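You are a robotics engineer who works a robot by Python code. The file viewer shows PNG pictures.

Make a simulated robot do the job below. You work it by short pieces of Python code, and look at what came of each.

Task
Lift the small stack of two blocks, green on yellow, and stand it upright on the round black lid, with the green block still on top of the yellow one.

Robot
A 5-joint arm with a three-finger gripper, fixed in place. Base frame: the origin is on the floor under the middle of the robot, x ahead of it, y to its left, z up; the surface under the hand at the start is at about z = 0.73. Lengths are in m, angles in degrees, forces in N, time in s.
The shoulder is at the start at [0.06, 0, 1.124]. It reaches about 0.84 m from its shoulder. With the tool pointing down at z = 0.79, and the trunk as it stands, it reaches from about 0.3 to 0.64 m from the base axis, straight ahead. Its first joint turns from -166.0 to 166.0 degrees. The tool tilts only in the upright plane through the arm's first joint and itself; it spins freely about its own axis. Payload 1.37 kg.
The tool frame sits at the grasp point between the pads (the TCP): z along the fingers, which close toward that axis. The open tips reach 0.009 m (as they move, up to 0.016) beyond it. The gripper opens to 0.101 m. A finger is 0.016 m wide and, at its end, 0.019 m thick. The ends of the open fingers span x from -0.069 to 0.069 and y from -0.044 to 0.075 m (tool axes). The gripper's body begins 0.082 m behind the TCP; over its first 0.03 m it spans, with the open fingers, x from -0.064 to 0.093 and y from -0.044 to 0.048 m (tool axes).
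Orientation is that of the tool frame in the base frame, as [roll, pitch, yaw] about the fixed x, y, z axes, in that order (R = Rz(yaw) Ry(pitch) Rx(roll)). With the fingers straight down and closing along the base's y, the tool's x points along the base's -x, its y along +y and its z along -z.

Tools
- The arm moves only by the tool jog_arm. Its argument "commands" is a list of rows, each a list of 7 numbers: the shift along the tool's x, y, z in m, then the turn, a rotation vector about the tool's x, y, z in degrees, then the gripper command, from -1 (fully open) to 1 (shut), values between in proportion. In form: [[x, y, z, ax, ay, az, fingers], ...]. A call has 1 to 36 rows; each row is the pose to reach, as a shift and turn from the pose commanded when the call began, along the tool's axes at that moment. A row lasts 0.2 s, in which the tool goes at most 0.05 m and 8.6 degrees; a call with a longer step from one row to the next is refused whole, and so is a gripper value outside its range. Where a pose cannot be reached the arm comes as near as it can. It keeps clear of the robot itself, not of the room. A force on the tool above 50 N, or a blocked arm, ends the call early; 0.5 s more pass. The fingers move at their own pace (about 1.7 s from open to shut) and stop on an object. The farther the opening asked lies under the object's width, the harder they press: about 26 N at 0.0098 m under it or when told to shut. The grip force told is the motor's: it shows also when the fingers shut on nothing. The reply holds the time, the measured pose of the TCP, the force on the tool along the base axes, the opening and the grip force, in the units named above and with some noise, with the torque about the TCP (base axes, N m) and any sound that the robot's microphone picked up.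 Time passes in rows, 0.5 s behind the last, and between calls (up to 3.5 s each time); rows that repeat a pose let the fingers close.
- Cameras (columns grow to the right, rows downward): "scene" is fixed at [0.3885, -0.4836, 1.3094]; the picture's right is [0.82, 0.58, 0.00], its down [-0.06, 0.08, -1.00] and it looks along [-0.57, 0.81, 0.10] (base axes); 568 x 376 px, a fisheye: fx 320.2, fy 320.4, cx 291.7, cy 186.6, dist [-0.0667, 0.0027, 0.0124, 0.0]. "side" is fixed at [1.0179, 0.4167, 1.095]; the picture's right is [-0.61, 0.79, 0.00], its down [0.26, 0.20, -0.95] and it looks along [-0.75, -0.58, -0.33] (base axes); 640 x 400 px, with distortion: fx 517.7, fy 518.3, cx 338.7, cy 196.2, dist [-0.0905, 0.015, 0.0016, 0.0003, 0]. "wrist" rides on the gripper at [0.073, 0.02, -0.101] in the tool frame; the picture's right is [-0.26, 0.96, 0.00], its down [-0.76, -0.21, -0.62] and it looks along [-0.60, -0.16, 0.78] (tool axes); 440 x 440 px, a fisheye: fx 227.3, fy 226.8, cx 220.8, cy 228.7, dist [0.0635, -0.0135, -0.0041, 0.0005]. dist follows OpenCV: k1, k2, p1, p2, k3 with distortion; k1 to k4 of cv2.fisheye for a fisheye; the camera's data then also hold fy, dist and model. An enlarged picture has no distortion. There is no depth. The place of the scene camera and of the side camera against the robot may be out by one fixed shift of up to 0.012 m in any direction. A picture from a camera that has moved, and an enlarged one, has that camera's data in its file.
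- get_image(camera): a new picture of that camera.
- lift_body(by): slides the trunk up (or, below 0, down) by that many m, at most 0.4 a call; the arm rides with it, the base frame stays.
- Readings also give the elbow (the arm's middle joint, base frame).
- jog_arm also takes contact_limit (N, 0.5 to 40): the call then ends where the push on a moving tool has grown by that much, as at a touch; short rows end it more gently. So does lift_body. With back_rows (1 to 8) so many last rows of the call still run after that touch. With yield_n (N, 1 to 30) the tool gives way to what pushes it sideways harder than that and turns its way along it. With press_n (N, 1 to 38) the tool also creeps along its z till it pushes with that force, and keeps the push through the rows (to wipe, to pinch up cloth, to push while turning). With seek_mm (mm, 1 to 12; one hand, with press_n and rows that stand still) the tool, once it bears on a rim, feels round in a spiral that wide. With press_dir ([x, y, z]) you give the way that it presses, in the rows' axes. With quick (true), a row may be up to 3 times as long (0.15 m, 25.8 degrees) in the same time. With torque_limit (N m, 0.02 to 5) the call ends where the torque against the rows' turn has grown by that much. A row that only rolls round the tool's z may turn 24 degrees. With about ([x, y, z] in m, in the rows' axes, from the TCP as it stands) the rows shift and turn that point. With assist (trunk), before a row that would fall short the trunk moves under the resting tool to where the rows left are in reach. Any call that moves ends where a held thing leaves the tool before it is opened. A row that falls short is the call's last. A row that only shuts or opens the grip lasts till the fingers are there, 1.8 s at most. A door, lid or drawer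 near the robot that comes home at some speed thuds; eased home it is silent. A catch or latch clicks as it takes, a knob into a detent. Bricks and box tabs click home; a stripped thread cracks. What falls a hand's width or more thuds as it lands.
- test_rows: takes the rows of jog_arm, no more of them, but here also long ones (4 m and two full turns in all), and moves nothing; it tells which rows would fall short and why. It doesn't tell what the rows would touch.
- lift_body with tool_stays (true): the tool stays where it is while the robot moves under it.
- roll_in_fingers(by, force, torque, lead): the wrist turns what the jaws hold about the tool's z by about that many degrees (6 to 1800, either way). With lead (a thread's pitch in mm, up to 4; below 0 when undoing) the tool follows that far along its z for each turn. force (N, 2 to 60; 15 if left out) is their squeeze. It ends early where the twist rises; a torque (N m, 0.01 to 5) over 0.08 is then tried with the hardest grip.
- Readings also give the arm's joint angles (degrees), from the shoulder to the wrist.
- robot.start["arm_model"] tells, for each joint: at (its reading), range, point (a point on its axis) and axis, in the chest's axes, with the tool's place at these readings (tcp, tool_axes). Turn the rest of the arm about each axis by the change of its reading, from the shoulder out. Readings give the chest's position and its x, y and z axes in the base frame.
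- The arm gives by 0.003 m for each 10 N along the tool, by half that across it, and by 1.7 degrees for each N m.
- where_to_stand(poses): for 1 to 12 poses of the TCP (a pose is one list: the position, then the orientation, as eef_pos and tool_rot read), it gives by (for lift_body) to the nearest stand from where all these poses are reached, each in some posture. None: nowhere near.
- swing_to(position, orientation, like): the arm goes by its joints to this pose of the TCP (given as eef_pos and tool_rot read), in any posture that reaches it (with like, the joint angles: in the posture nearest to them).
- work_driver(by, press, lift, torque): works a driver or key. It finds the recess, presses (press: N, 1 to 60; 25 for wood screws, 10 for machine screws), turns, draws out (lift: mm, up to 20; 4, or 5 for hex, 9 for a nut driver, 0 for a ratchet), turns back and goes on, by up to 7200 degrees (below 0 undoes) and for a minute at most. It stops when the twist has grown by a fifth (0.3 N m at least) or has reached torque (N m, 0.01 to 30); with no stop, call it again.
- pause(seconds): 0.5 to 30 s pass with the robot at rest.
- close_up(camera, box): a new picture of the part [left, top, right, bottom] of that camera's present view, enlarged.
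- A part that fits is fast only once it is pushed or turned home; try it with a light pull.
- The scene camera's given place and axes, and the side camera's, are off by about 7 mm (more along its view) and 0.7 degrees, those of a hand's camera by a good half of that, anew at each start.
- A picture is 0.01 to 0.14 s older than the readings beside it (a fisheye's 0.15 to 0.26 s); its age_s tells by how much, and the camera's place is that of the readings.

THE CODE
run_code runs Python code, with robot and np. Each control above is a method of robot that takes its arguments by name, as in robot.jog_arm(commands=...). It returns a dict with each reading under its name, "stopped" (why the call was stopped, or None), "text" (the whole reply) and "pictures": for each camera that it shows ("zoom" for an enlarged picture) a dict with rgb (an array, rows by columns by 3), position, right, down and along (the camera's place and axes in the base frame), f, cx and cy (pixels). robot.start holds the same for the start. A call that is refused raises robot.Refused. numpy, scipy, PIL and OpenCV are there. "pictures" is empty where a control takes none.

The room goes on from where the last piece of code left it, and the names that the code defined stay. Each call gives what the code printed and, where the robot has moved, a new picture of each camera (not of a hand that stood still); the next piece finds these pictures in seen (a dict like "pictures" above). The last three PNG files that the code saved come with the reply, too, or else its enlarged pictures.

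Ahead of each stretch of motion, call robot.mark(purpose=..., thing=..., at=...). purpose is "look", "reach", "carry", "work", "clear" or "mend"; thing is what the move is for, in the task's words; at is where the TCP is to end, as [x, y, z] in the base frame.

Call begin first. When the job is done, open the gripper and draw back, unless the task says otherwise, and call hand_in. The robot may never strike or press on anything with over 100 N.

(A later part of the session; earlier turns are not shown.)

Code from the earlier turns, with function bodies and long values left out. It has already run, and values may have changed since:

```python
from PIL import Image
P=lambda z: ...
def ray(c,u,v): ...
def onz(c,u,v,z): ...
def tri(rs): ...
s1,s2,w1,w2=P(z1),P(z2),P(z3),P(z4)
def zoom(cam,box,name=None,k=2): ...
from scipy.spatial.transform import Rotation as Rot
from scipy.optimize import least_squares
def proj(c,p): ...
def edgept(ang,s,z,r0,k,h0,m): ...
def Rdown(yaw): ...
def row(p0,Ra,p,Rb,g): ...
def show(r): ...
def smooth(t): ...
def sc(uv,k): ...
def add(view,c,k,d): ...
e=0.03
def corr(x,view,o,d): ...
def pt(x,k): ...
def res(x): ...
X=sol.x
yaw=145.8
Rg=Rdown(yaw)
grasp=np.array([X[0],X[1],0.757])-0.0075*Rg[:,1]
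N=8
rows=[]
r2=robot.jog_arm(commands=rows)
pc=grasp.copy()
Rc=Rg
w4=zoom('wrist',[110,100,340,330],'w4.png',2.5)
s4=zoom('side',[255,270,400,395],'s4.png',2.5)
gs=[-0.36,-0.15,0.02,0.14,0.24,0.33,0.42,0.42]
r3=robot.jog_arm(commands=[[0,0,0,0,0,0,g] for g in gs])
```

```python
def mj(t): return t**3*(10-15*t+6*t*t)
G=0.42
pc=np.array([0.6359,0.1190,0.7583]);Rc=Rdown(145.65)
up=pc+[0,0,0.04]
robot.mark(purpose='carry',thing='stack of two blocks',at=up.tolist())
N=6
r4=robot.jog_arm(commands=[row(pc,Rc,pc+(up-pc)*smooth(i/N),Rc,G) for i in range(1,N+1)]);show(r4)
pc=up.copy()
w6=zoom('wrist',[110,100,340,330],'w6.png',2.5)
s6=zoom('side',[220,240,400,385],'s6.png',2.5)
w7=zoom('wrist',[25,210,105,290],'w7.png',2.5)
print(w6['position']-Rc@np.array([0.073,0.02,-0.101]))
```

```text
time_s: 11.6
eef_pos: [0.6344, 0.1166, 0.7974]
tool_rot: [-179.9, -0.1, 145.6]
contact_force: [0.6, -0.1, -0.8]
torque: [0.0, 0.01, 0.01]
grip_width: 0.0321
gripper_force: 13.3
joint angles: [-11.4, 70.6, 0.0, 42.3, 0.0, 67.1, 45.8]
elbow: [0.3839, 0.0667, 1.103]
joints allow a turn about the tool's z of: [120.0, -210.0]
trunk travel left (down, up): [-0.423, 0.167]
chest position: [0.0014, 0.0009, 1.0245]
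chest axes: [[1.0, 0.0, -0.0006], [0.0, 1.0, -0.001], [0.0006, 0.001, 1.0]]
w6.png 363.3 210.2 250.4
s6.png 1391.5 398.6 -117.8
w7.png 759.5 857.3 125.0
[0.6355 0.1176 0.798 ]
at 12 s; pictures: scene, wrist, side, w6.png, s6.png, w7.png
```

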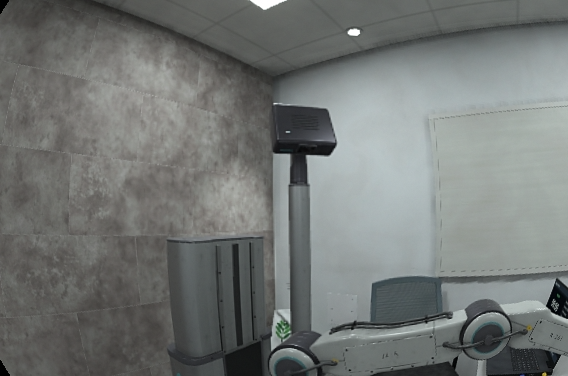

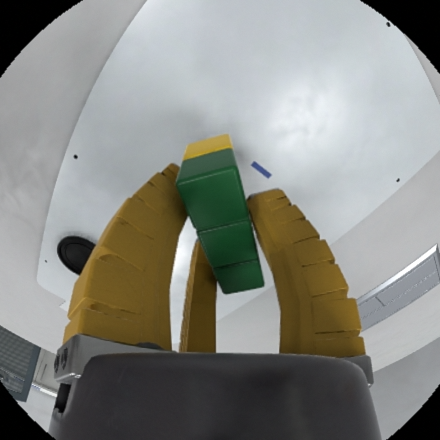

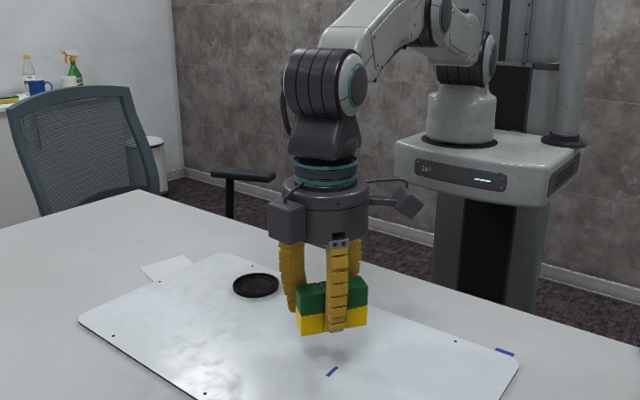

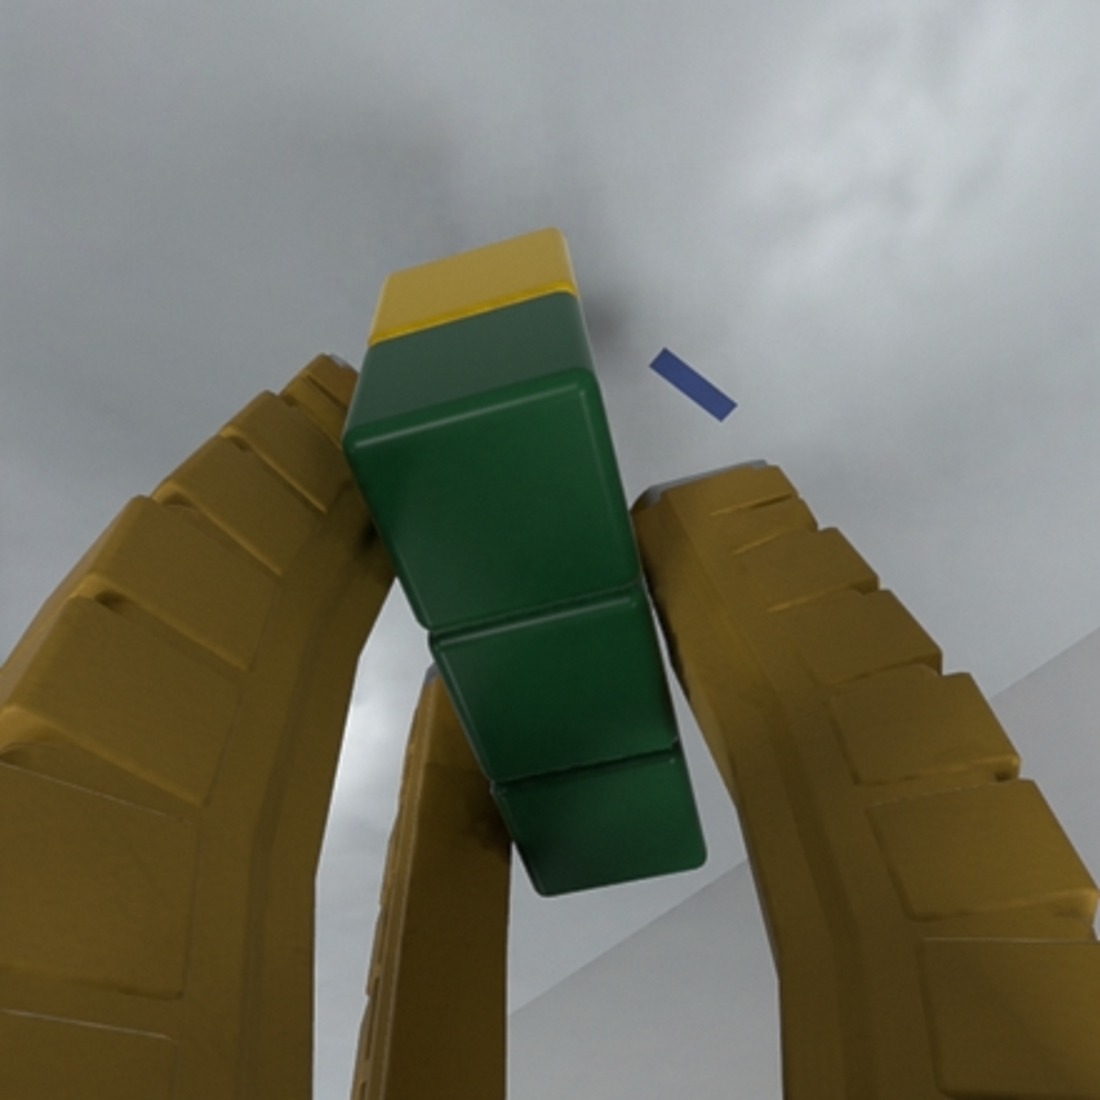

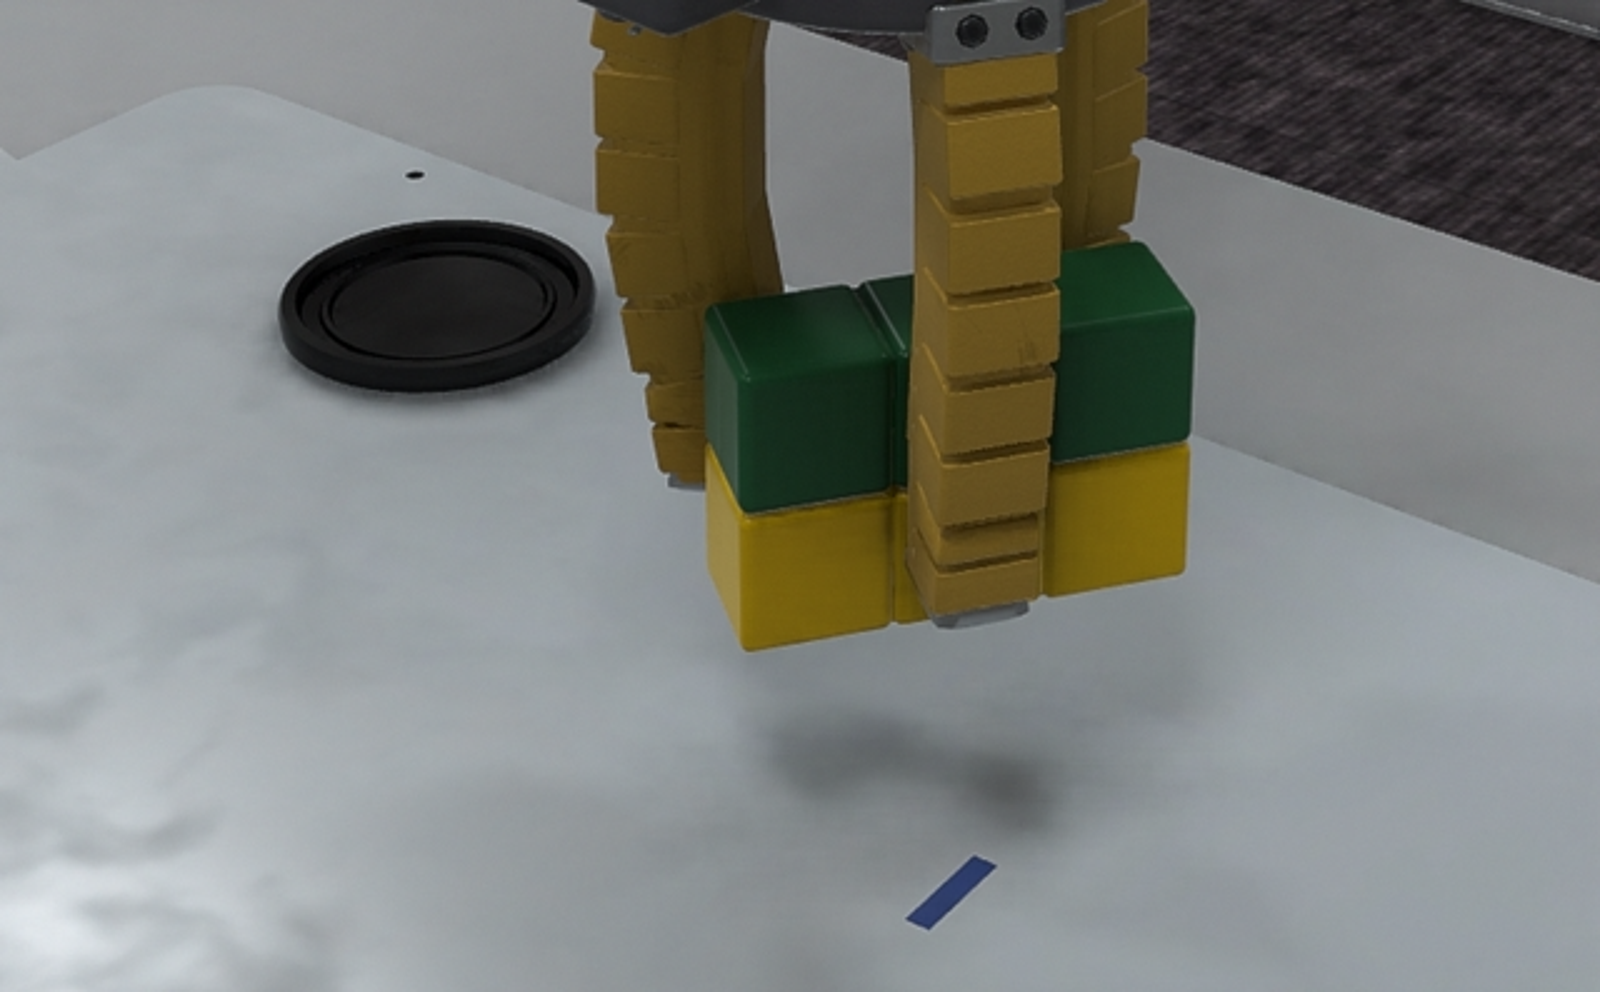

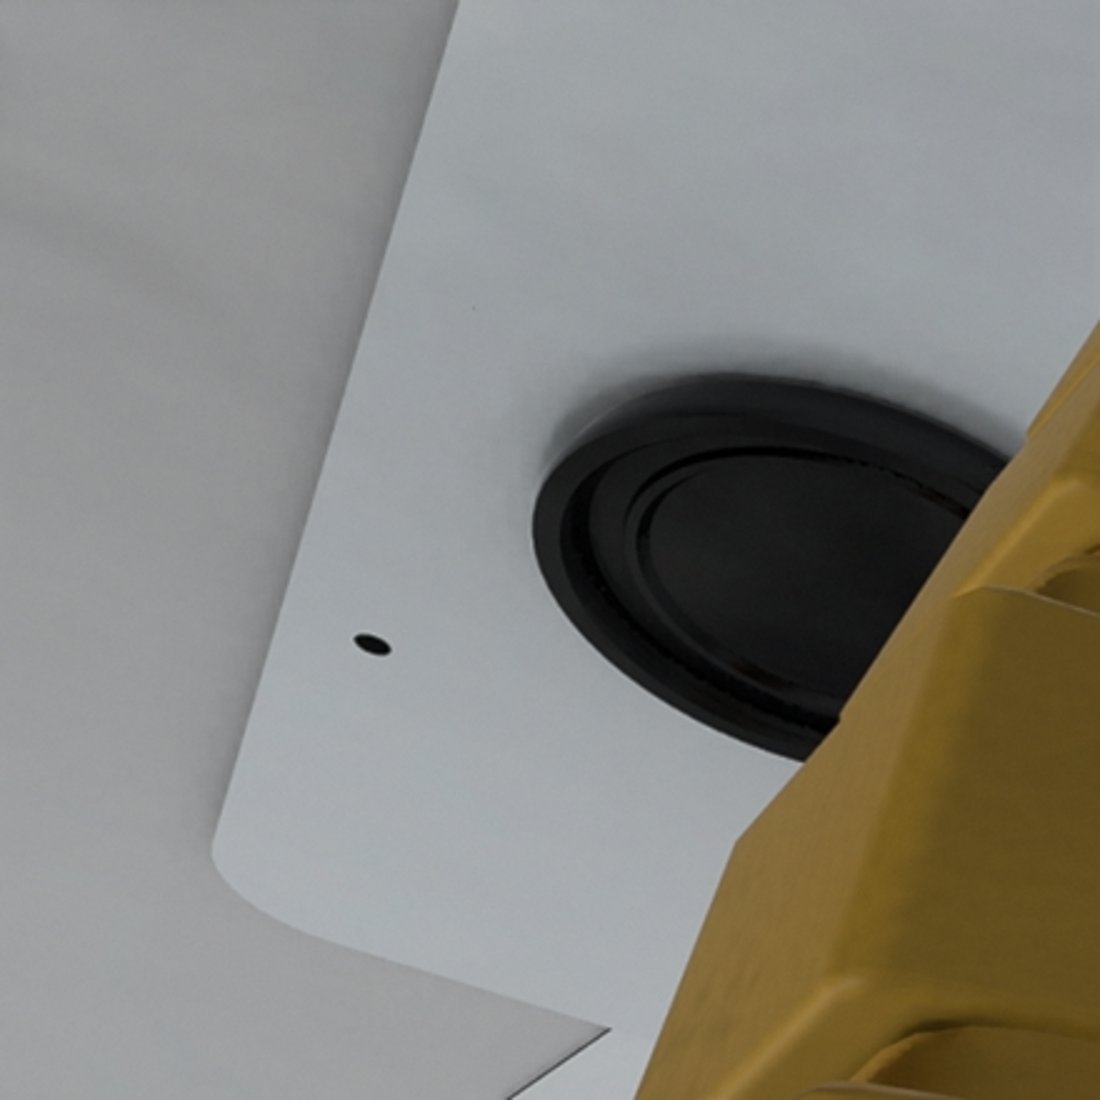

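```python
def fit_stack(obs,p0):
    def f(y):
        R=Rot.from_rotvec(y[3:]).as_matrix()@Rc
        out=[]
        for v,c,k,uv in obs:
            o,d=corr(X,v,*ray(c,*sc(uv,2.5)));q=y[:3]+R@(X[4]*np.array([k[0],k[1],-k[2]]))-o
            out+=list(np.cross(q,d)*1000)
        return out
    s=least_squares(f,np.r_[p0,0,0,0]);print('stack',s.x[:3],'turn(tool axes)',np.degrees(Rc.T@s.x[3:]),'rms mm',np.sqrt(np.mean(s.fun**2)));return s.x
ow=[('w1',w6,k,uv) for k,uv in [((0.5,-0.5+e,2-e),(429,633)),((0.5,0.5-e,2-e),(642,580)),((-0.5,-0.5+e,2-e),(492,783)),((-0.5,0.5-e,2-e),(680,744)),((-1.5+e,-0.5+e,2-e),(541,895)),((-1.5+e,0.5-e,2-e),(705,864)),((1.5-e,-0.5+e,2-e),(346,433)),((1.5-e,0.5-e,2-e),(590,370)),((1.5-e,-0.5+e,e),(390,275)),((1.5-e,0.5-e,e),(560,229))]]
os_=[('s',s6,k,uv) for k,uv in [((-1.5+e,0.5-e,e),(746,650)),((1.5-e,0.5-e,e),(1184,572)),((1.5-e,0.5-e,2-e),(1193,311)),((1.5-e,-0.5+e,2-e),(1146,243)),((-1.5+e,-0.5+e,2-e),(708,306)),((-0.5,0.5-e,1),(893,489)),((-0.5,-0.5+e,2-e),(856,286))]]
yw=fit_stack(ow,pc);ys=fit_stack(os_,pc);yb=fit_stack(ow+os_,pc)
lo=[('s',s2,1,uv) for uv in [(175,195),(330,116),(326,262),(478,178)]]+[('w0',w2,2,uv) for uv in [(180,500),(425,721),(697,450),(450,228)]]+[('w1',w7,2.5,uv) for uv in [(531,525),(803,762),(600,651)]]
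def fl(y):
    out=[]
    for v,c,k,uv in lo:
        o,d=corr(X,v,*ray(c,*sc(uv,k)));p=o+d*(y[2]-o[2])/d[2];out.append((np.linalg.norm(p[:2]-y[:2])-y[3])*1000)
    return out
sl=least_squares(fl,[0.578,-0.057,0.741,0.033]);print(sl.x,sl.fun);lid=sl.x[:3]
```

```text
stack [0.6362 0.1225 0.7738] turn(tool axes) [ 1.7243 -0.3513  0.3893] rms mm 0.101005708222064
stack [0.6351 0.1213 0.7728] turn(tool axes) [1.0293 0.3624 1.3919] rms mm 0.16065108727201605
stack [0.6364 0.1222 0.7737] turn(tool axes) [ 1.7248 -0.1881  0.4375] rms mm 0.24100955151314507
[ 0.5791 -0.0575  0.7412  0.0324] [-0.6091 -0.3353  0.8528 -0.2466 -0.4007 -0.3006 -0.1868 -0.6239  0.6254
  0.5413  0.6835]
at 12 s; pictures: none, as the robot has not moved
```

```python
over=pc+np.array([lid[0]-0.6362,lid[1]-0.1223,-0.020])
robot.mark(purpose='carry',thing='stack of two blocks to the round black lid',at=over.tolist())
N=14;rows=[]
for i in range(1,N+1):
    t=i/N;p=pc+(over-pc)*mj(t);p[2]=pc[2]+(over[2]-pc[2])*smooth(max(0,(t-0.5)/0.5))
    rows.append(row(pc,Rc,p,Rc,G))
print(robot.test_rows(commands=rows)['text'])
r5=robot.jog_arm(commands=rows);show(r5)
pc=over.copy();print(pc)
w8=zoom('wrist',[110,100,340,330],'w8.png',2.5)
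s8=zoom('side',[200,225,312,310],'s8.png',2.5)
print(w8['position']-Rc@np.array([0.073,0.02,-0.101]))
```

```text
every row is in reach
time_s: 15.3
eef_pos: [0.5791, -0.0613, 0.7777]
tool_rot: [-179.9, 0.0, 145.6]
contact_force: [-0.3, -0.1, -1.1]
torque: [0.01, 0.0, 0.02]
grip_width: 0.0321
gripper_force: 13.1
joint angles: [6.9, 58.8, 0.0, 74.9, 0.0, 46.4, 27.6]
elbow: [0.3675, -0.0363, 1.171]
joints allow a turn about the tool's z of: [140.0, -200.0]
trunk travel left (down, up): [-0.423, 0.167]
chest position: [0.0013, 0.0003, 1.0245]
chest axes: [[1.0, 0.0, -0.0005], [0.0, 1.0, -0.0005], [0.0005, 0.0005, 1.0]]
[ 0.5788 -0.0608  0.7783]
w8.png 363.3 210.2 250.4
s8.png 2389.8 705.0 -133.1
[ 0.5777 -0.0622  0.7777]
at 15 s; pictures: scene, wrist, side, w8.png, s8.png
```

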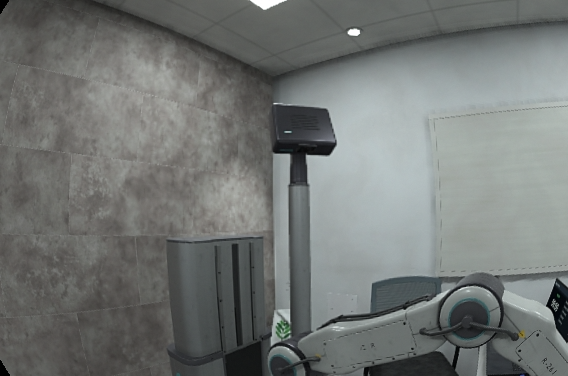

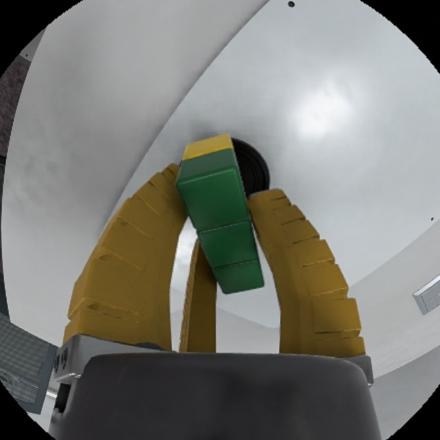

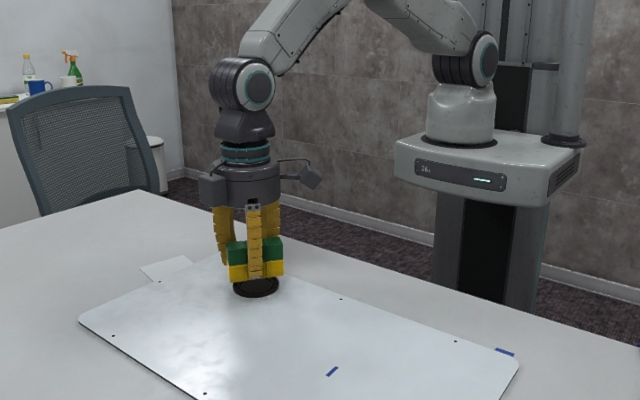

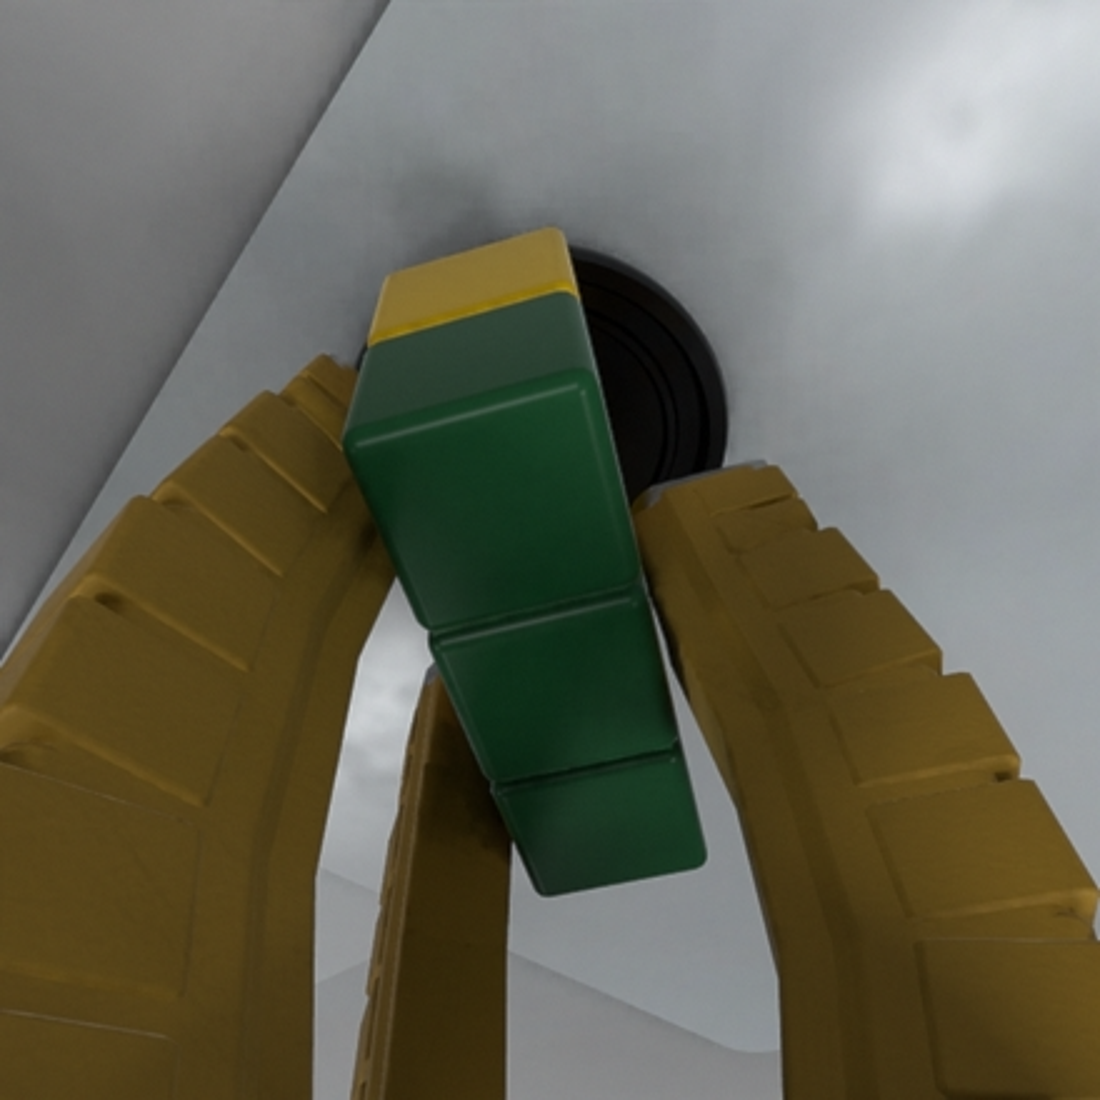

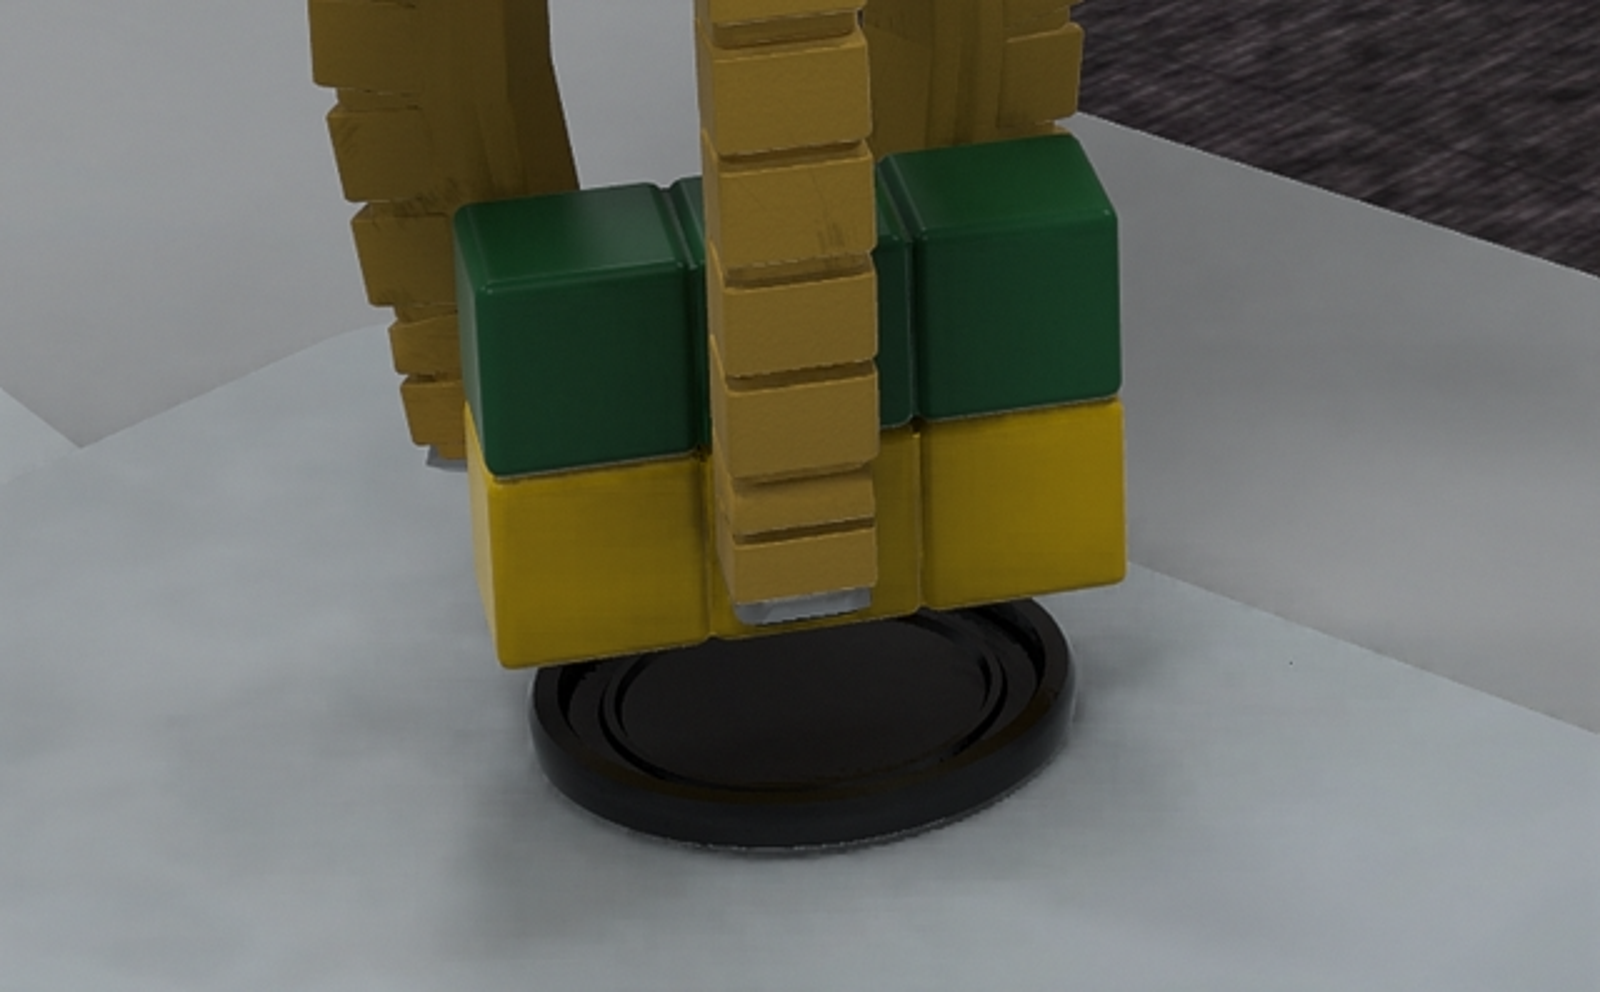

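```python
ow8=[('w1',w8,k,uv) for _,_,k,uv in ow]
os8=[('s',s8,k,uv) for k,uv in [((-1.5+e,0.5-e,e),(504,666)),((1.5-e,0.5-e,e),(1124,579)),((1.5-e,0.5-e,2-e),(1114,208)),((1.5-e,-0.5+e,2-e),(1072,135)),((-1.5+e,-0.5+e,2-e),(458,207)),((-0.5,0.5-e,1),(703,451)),((0.5,0.5-e,1),(916,423)),((-0.5,-0.5+e,2-e),(665,185))]]
yw=fit_stack(ow8,pc);yb=fit_stack(ow8+os8,pc)
pts=[]
for uv in [(575,246),(660,283),(710,348),(727,415),(722,463),(360,358)]:
    o,d=corr(X,'w1',*ray(w8,*sc(uv,2.5)));pts.append((o+d*(0.7405-o[2])/d[2])[:2])
pts=np.array(pts)
s_=least_squares(lambda y:np.linalg.norm(pts-y[:2],axis=1)-y[2],[0.579,-0.057,0.033]);print(s_.x,s_.fun,lid)
```

```text
stack [ 0.5784 -0.0571  0.7534] turn(tool axes) [ 1.6329 -0.2865  0.4221] rms mm 0.10117164375343221
stack [ 0.5785 -0.0569  0.7536] turn(tool axes) [ 1.3024 -0.0298  0.2883] rms mm 0.19982094500422354
[ 0.5774 -0.0567  0.0317] [ 0.0001  0.0001 -0.0003 -0.0001  0.0002 -0.0001] [ 0.5791 -0.0575  0.7412]
at 15 s; pictures: none, as the robot has not moved
```

```python
robot.mark(purpose='carry',thing='stack of two blocks onto the round black lid',at=(pc+[0,0,-0.013]).tolist())
ds=[0.003,0.0065,0.009,0.0105,0.0115,0.0123,0.0131,0.0139,0.0147,0.0155,0.0163]
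r6=robot.jog_arm(commands=[[0,0,d,0,0,0,G] for d in ds],contact_limit=2.5);show(r6);print(r6['stopped'])
w9=zoom('wrist',[110,100,340,330],'w9.png',2.5)
s9=zoom('side',[200,225,312,310],'s9.png',2.5)
print(w9['position']-Rc@np.array([0.073,0.02,-0.101]))
```

```text
time_s: 17.6
eef_pos: [0.5766, -0.0601, 0.7654]
tool_rot: [-180.0, 0.0, 145.6]
contact_force: [0.1, 0.3, 0.4]
torque: [0.02, 0.02, -0.01]
grip_width: 0.0321
gripper_force: 13.3
joint angles: [6.7, 59.9, 0.0, 75.3, 0.0, 44.8, 27.7]
elbow: [0.3691, -0.0348, 1.1613]
joints allow a turn about the tool's z of: [140.0, -200.0]
trunk travel left (down, up): [-0.423, 0.167]
chest position: [0.0012, 0.0003, 1.0245]
chest axes: [[1.0, 0.0, -0.0004], [0.0, 1.0, -0.0005], [0.0004, 0.0005, 1.0]]
stopped in row 9: the force on the tool changed by as much as was asked; the commanded pose now lies on the row's line, as far along as the tool got
stopped in row 9: the force on the tool changed by as much as was asked; the commanded pose now lies on the row's line, as far along as the tool got
w9.png 363.3 210.2 250.4
s9.png 2389.8 705.0 -133.1
[ 0.5758 -0.06    0.7667]
at 18 s; pictures: scene, wrist, side, w9.png, s9.png
```

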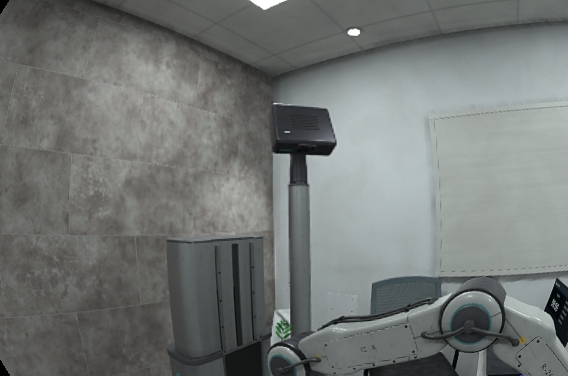

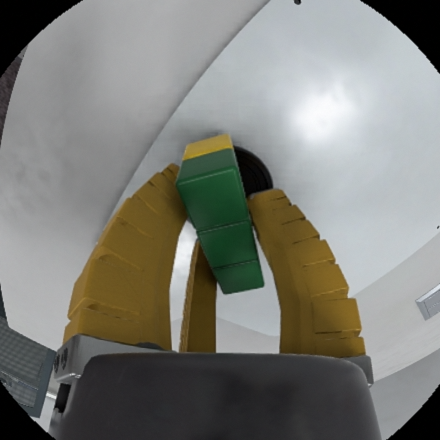

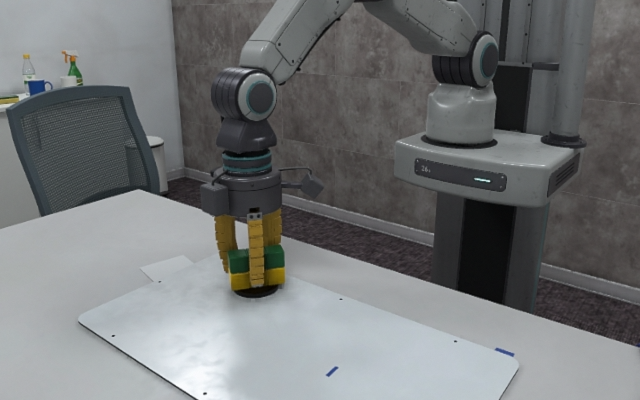

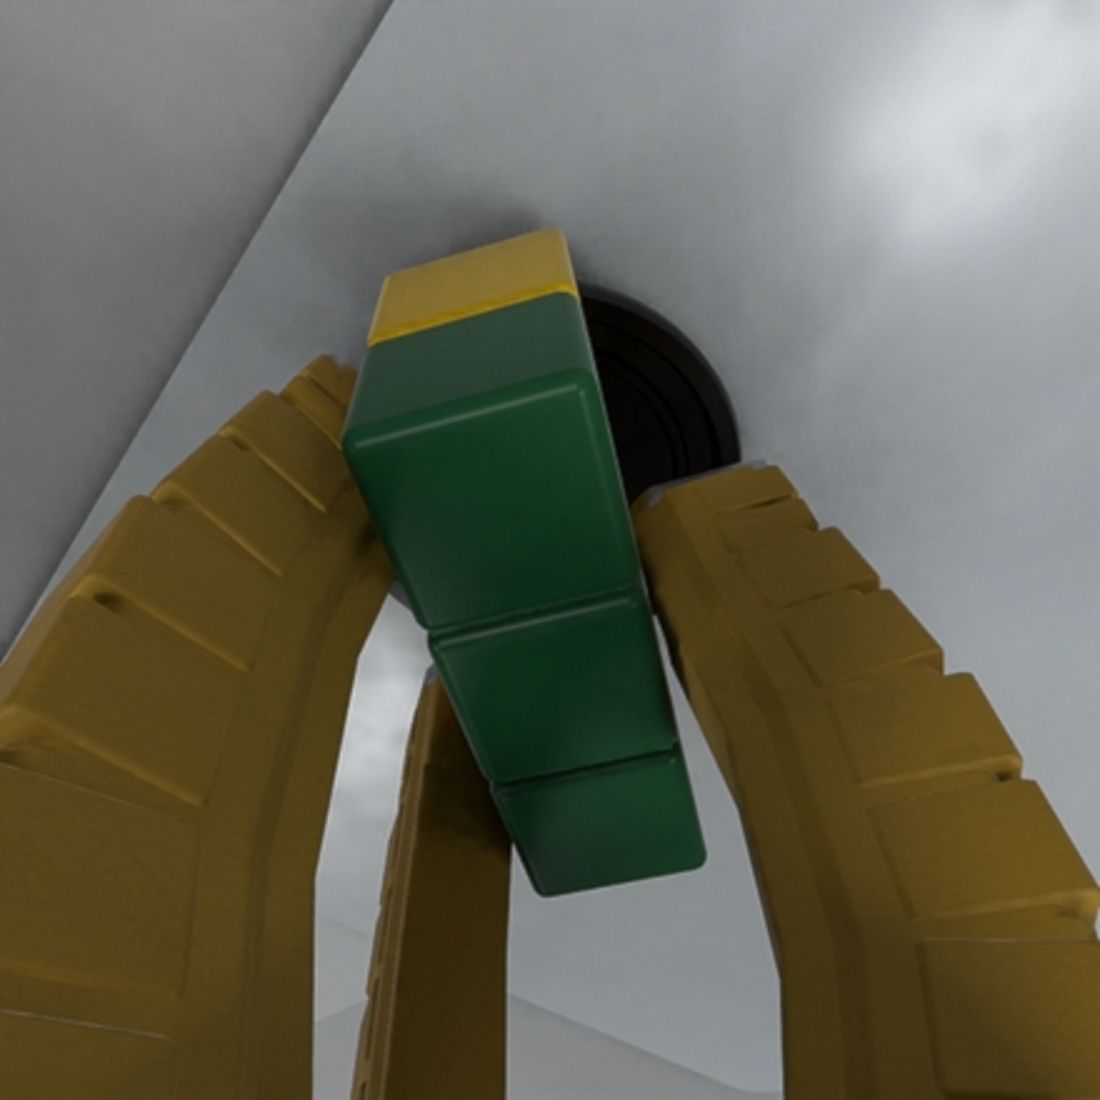

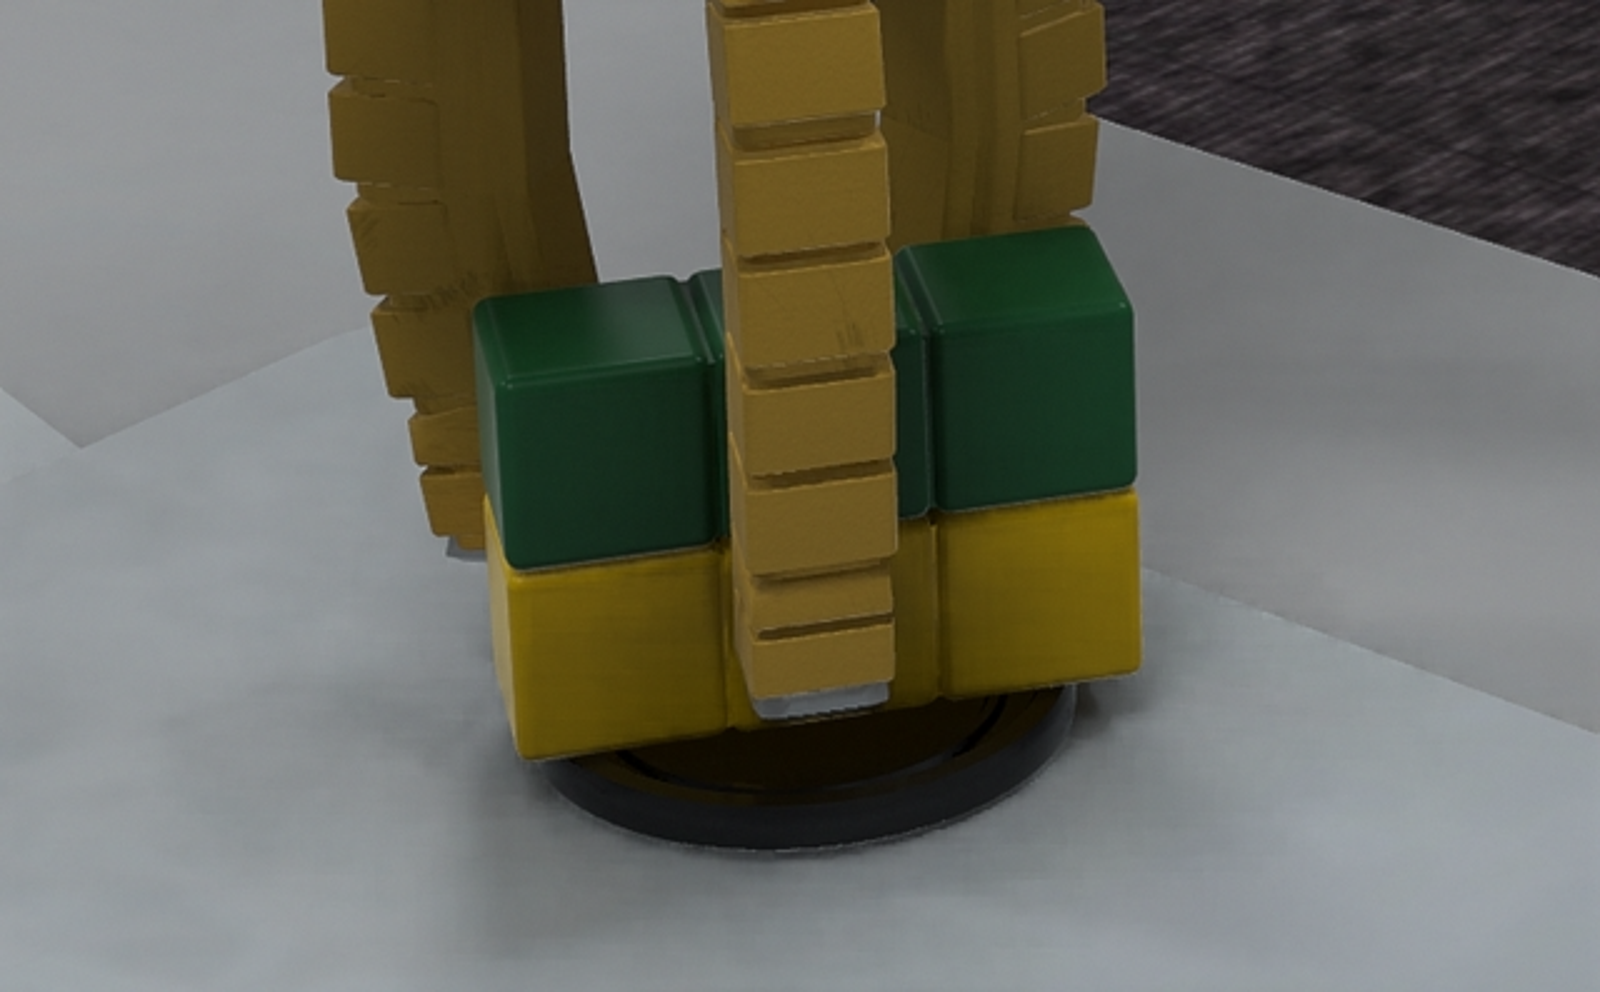

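```python
pc=np.array([0.5765,-0.0601,0.7658])
end=pc+[0,0,0.13]
robot.mark(purpose='clear',thing='stack of two blocks',at=end.tolist())
rows=[[0,0,0,0,0,0,g] for g in (0.33,0.25,0.15,0.0,-0.2,-0.42,-0.64,-0.8,-1)]
N=9
rows+=[[0,0,0.13*smooth(i/N),0,0,0,-1] for i in range(1,N+1)]
print(robot.test_rows(commands=rows)['text'])
r7=robot.jog_arm(commands=rows);show(r7)
w10=zoom('wrist',[175,70,295,190],'w10.png',2.5)
s10=zoom('side',[200,225,312,310],'s10.png',2.5)
```

```text
every row is in reach
time_s: 22.0
eef_pos: [0.5855, -0.062, 0.7413]
tool_rot: [179.0, 1.9, 145.8]
contact_force: [2.3, -0.4, 4.0]
torque: [-0.03, -0.13, 0.01]
grip_width: 0.0987
gripper_force: 0.5
joint angles: [6.8, 62.8, 0.0, 74.7, 0.0, 40.2, 27.4]
elbow: [0.3763, -0.0385, 1.1456]
joints allow a turn about the tool's z of: [140.0, -200.0]
trunk travel left (down, up): [-0.425, 0.165]
chest position: [0.0011, 0.0003, 1.0243]
chest axes: [[1.0, 0.0, -0.0002], [0.0, 1.0, -0.0005], [0.0002, 0.0005, 1.0]]
stops so far: 1, the hardest at 56 N
stopped in row 14: the force on the tool passed its limit at 56 N (the readings are from after the stop); the commanded pose is now the measured one
w10.png 656.0 168.5 552.8
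s10.png 2389.8 705.0 -133.1
at 22 s; hardest force stop 56 N; pictures: scene, wrist, side, w10.png, s10.png
```

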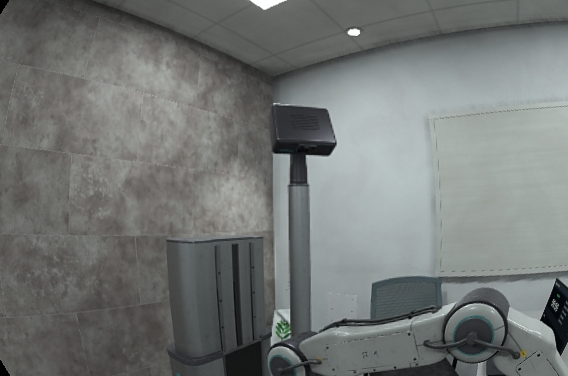

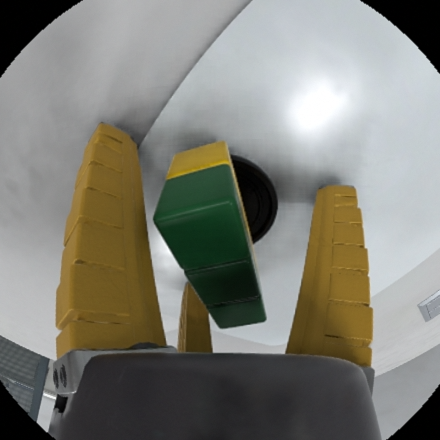

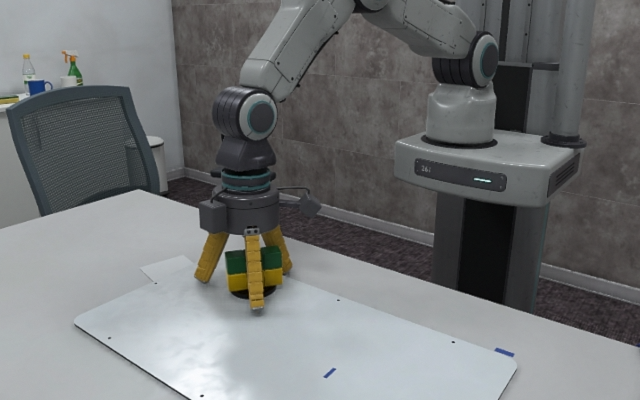

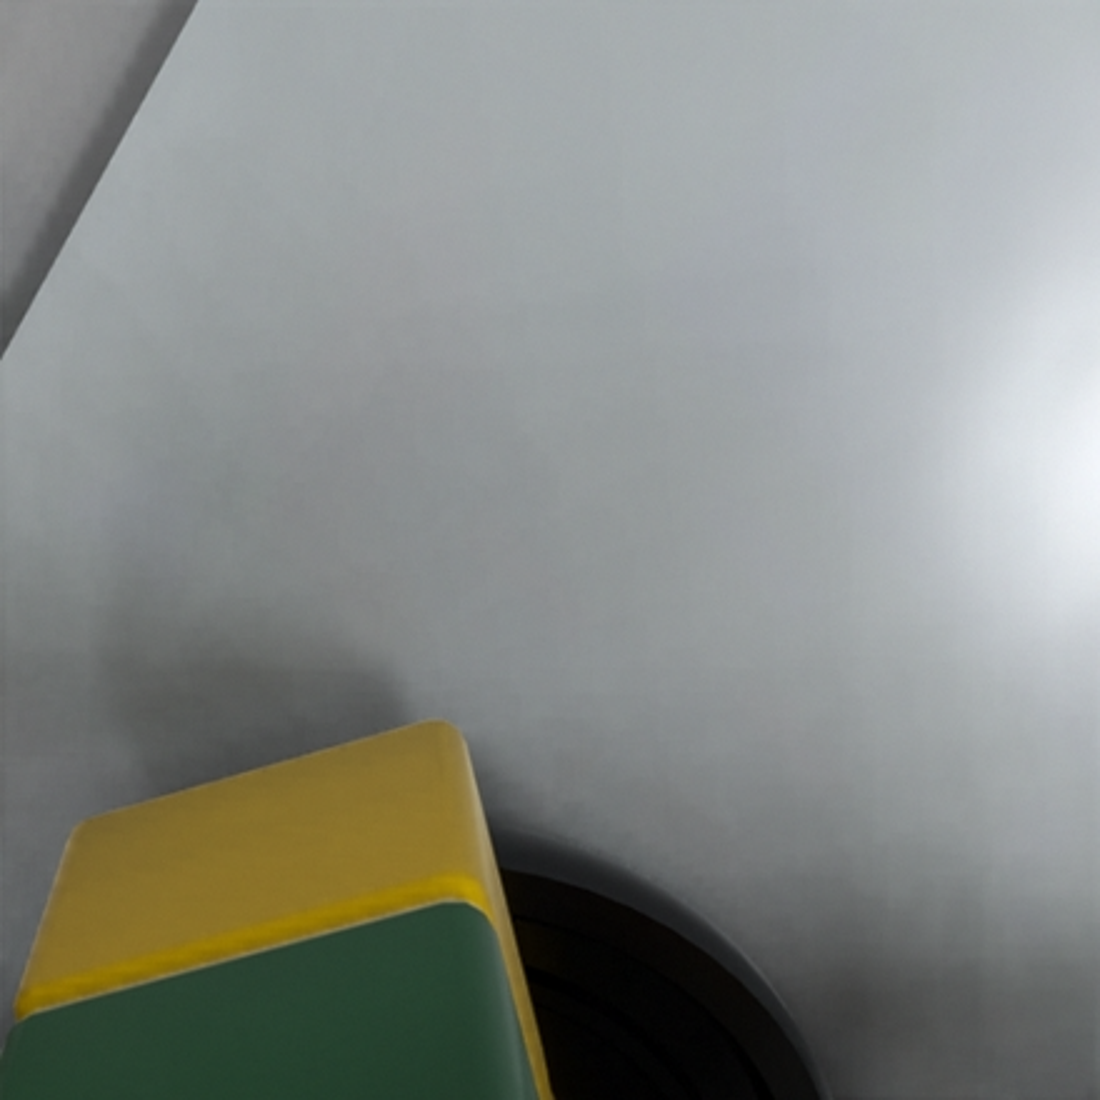

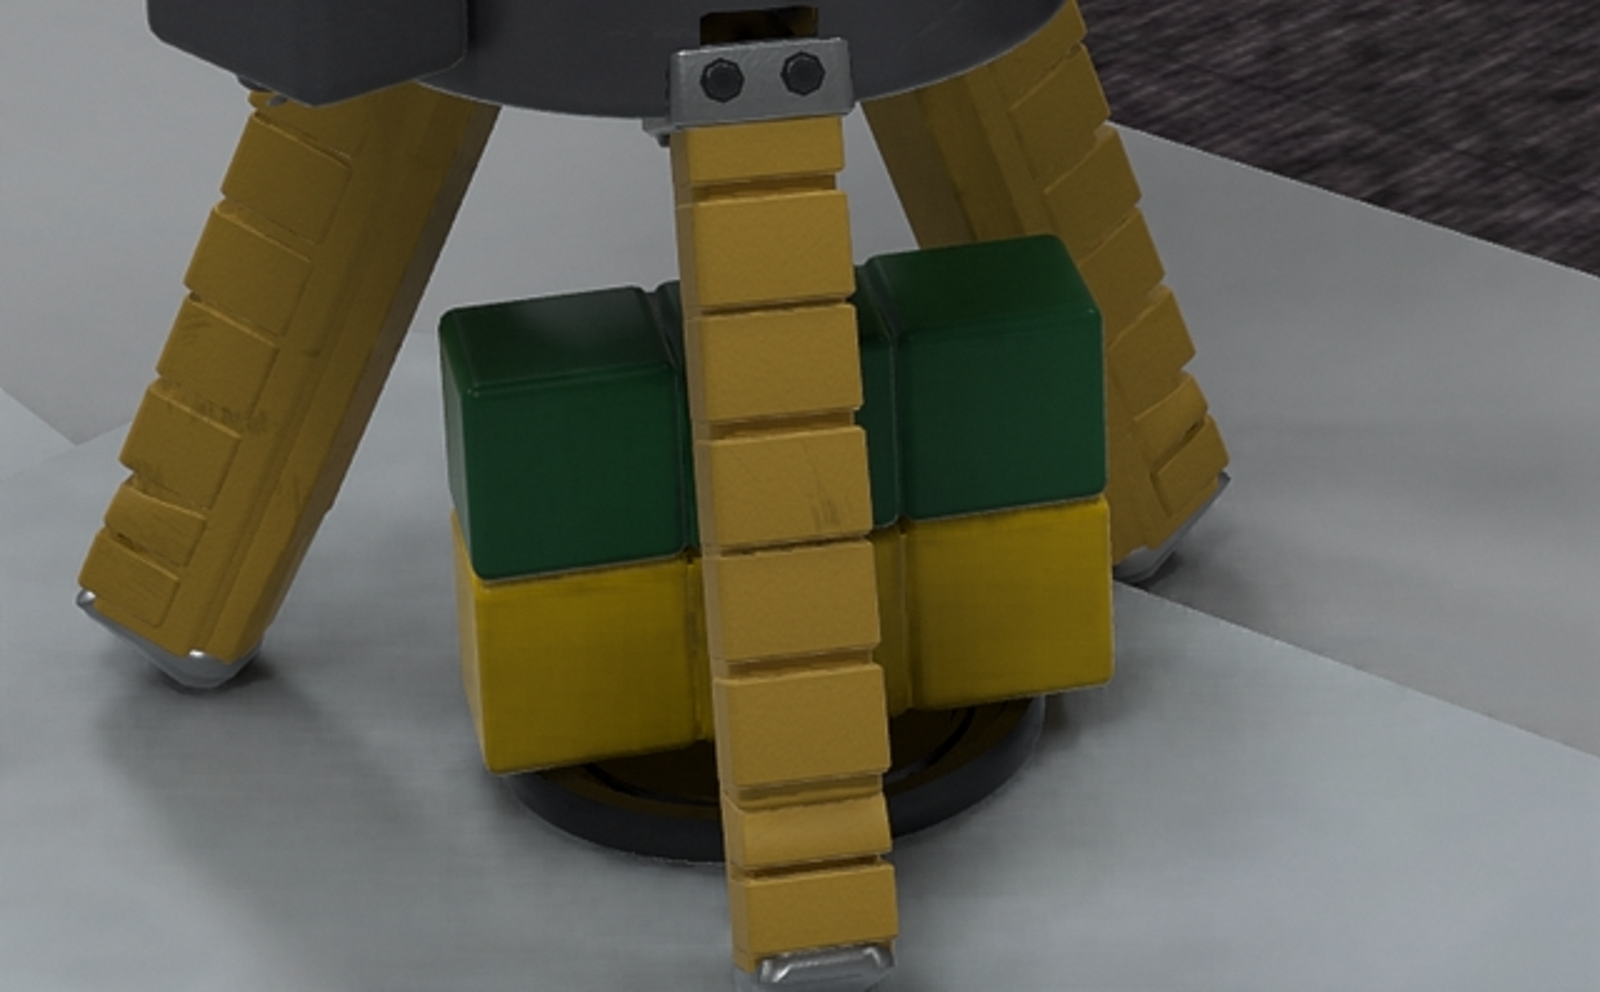

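```python
pc=np.array(r7['eef_pos']);Rm=Rot.from_euler('xyz',r7['tool_rot'],degrees=True).as_matrix()
Re=Rdown(145.7);end=pc+[0,0,0.16]-0.003*Re[:,1]
rv=Rot.from_matrix(Rm.T@Re).as_rotvec()
N=11;rows=[]
for i in range(1,N+1):
    s=smooth(i/N)
    rows.append(row(pc,Rm,pc+(end-pc)*s,Rm@Rot.from_rotvec(rv*s).as_matrix(),-1))
zs=[(pc+Rm@np.array(q[:3]))[2] for q in rows];print(np.array(zs));assert np.all(np.diff([pc[2]]+zs)>0)
robot.mark(purpose='mend',thing='hand off the plate and clear of the stack',at=end.tolist())
r8=robot.jog_arm(commands=rows);show(r8)
w10=zoom('wrist',[165,70,285,190],'w10.png',2.5)
s10=zoom('side',[200,225,312,310],'s10.png',2.5)
a=robot.get_image(camera='side')['pictures']['side']
Image.fromarray(a['rgb']).resize((1600,1000),Image.BICUBIC).save('s.png')
```

```text
[0.745  0.7552 0.7705 0.7894 0.8104 0.8322 0.8532 0.8721 0.8874 0.8976
 0.9013]
time_s: 24.7
eef_pos: [0.5834, -0.066, 0.9028]
tool_rot: [-180.0, 0.0, 146.0]
contact_force: [0.3, 0.3, -0.3]
torque: [0.0, -0.01, -0.01]
grip_width: 0.0986
gripper_force: 0.0
joint angles: [7.1, 48.3, 0.0, 67.7, 0.0, 64.0, 27.0]
elbow: [0.334, -0.0346, 1.2218]
joints allow a turn about the tool's z of: [140.0, -200.0]
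trunk travel left (down, up): [-0.425, 0.165]
chest position: [0.0012, 0.0003, 1.0245]
chest axes: [[1.0, 0.0, -0.0003], [0.0, 1.0, -0.0005], [0.0003, 0.0005, 1.0]]
stops so far: 1, the hardest at 56 N
w10.png 663.6 204.5 553.8
s10.png 2389.8 705.0 -133.1
at 25 s; pictures: scene, wrist, side, w10.png, s10.png, s.png
```

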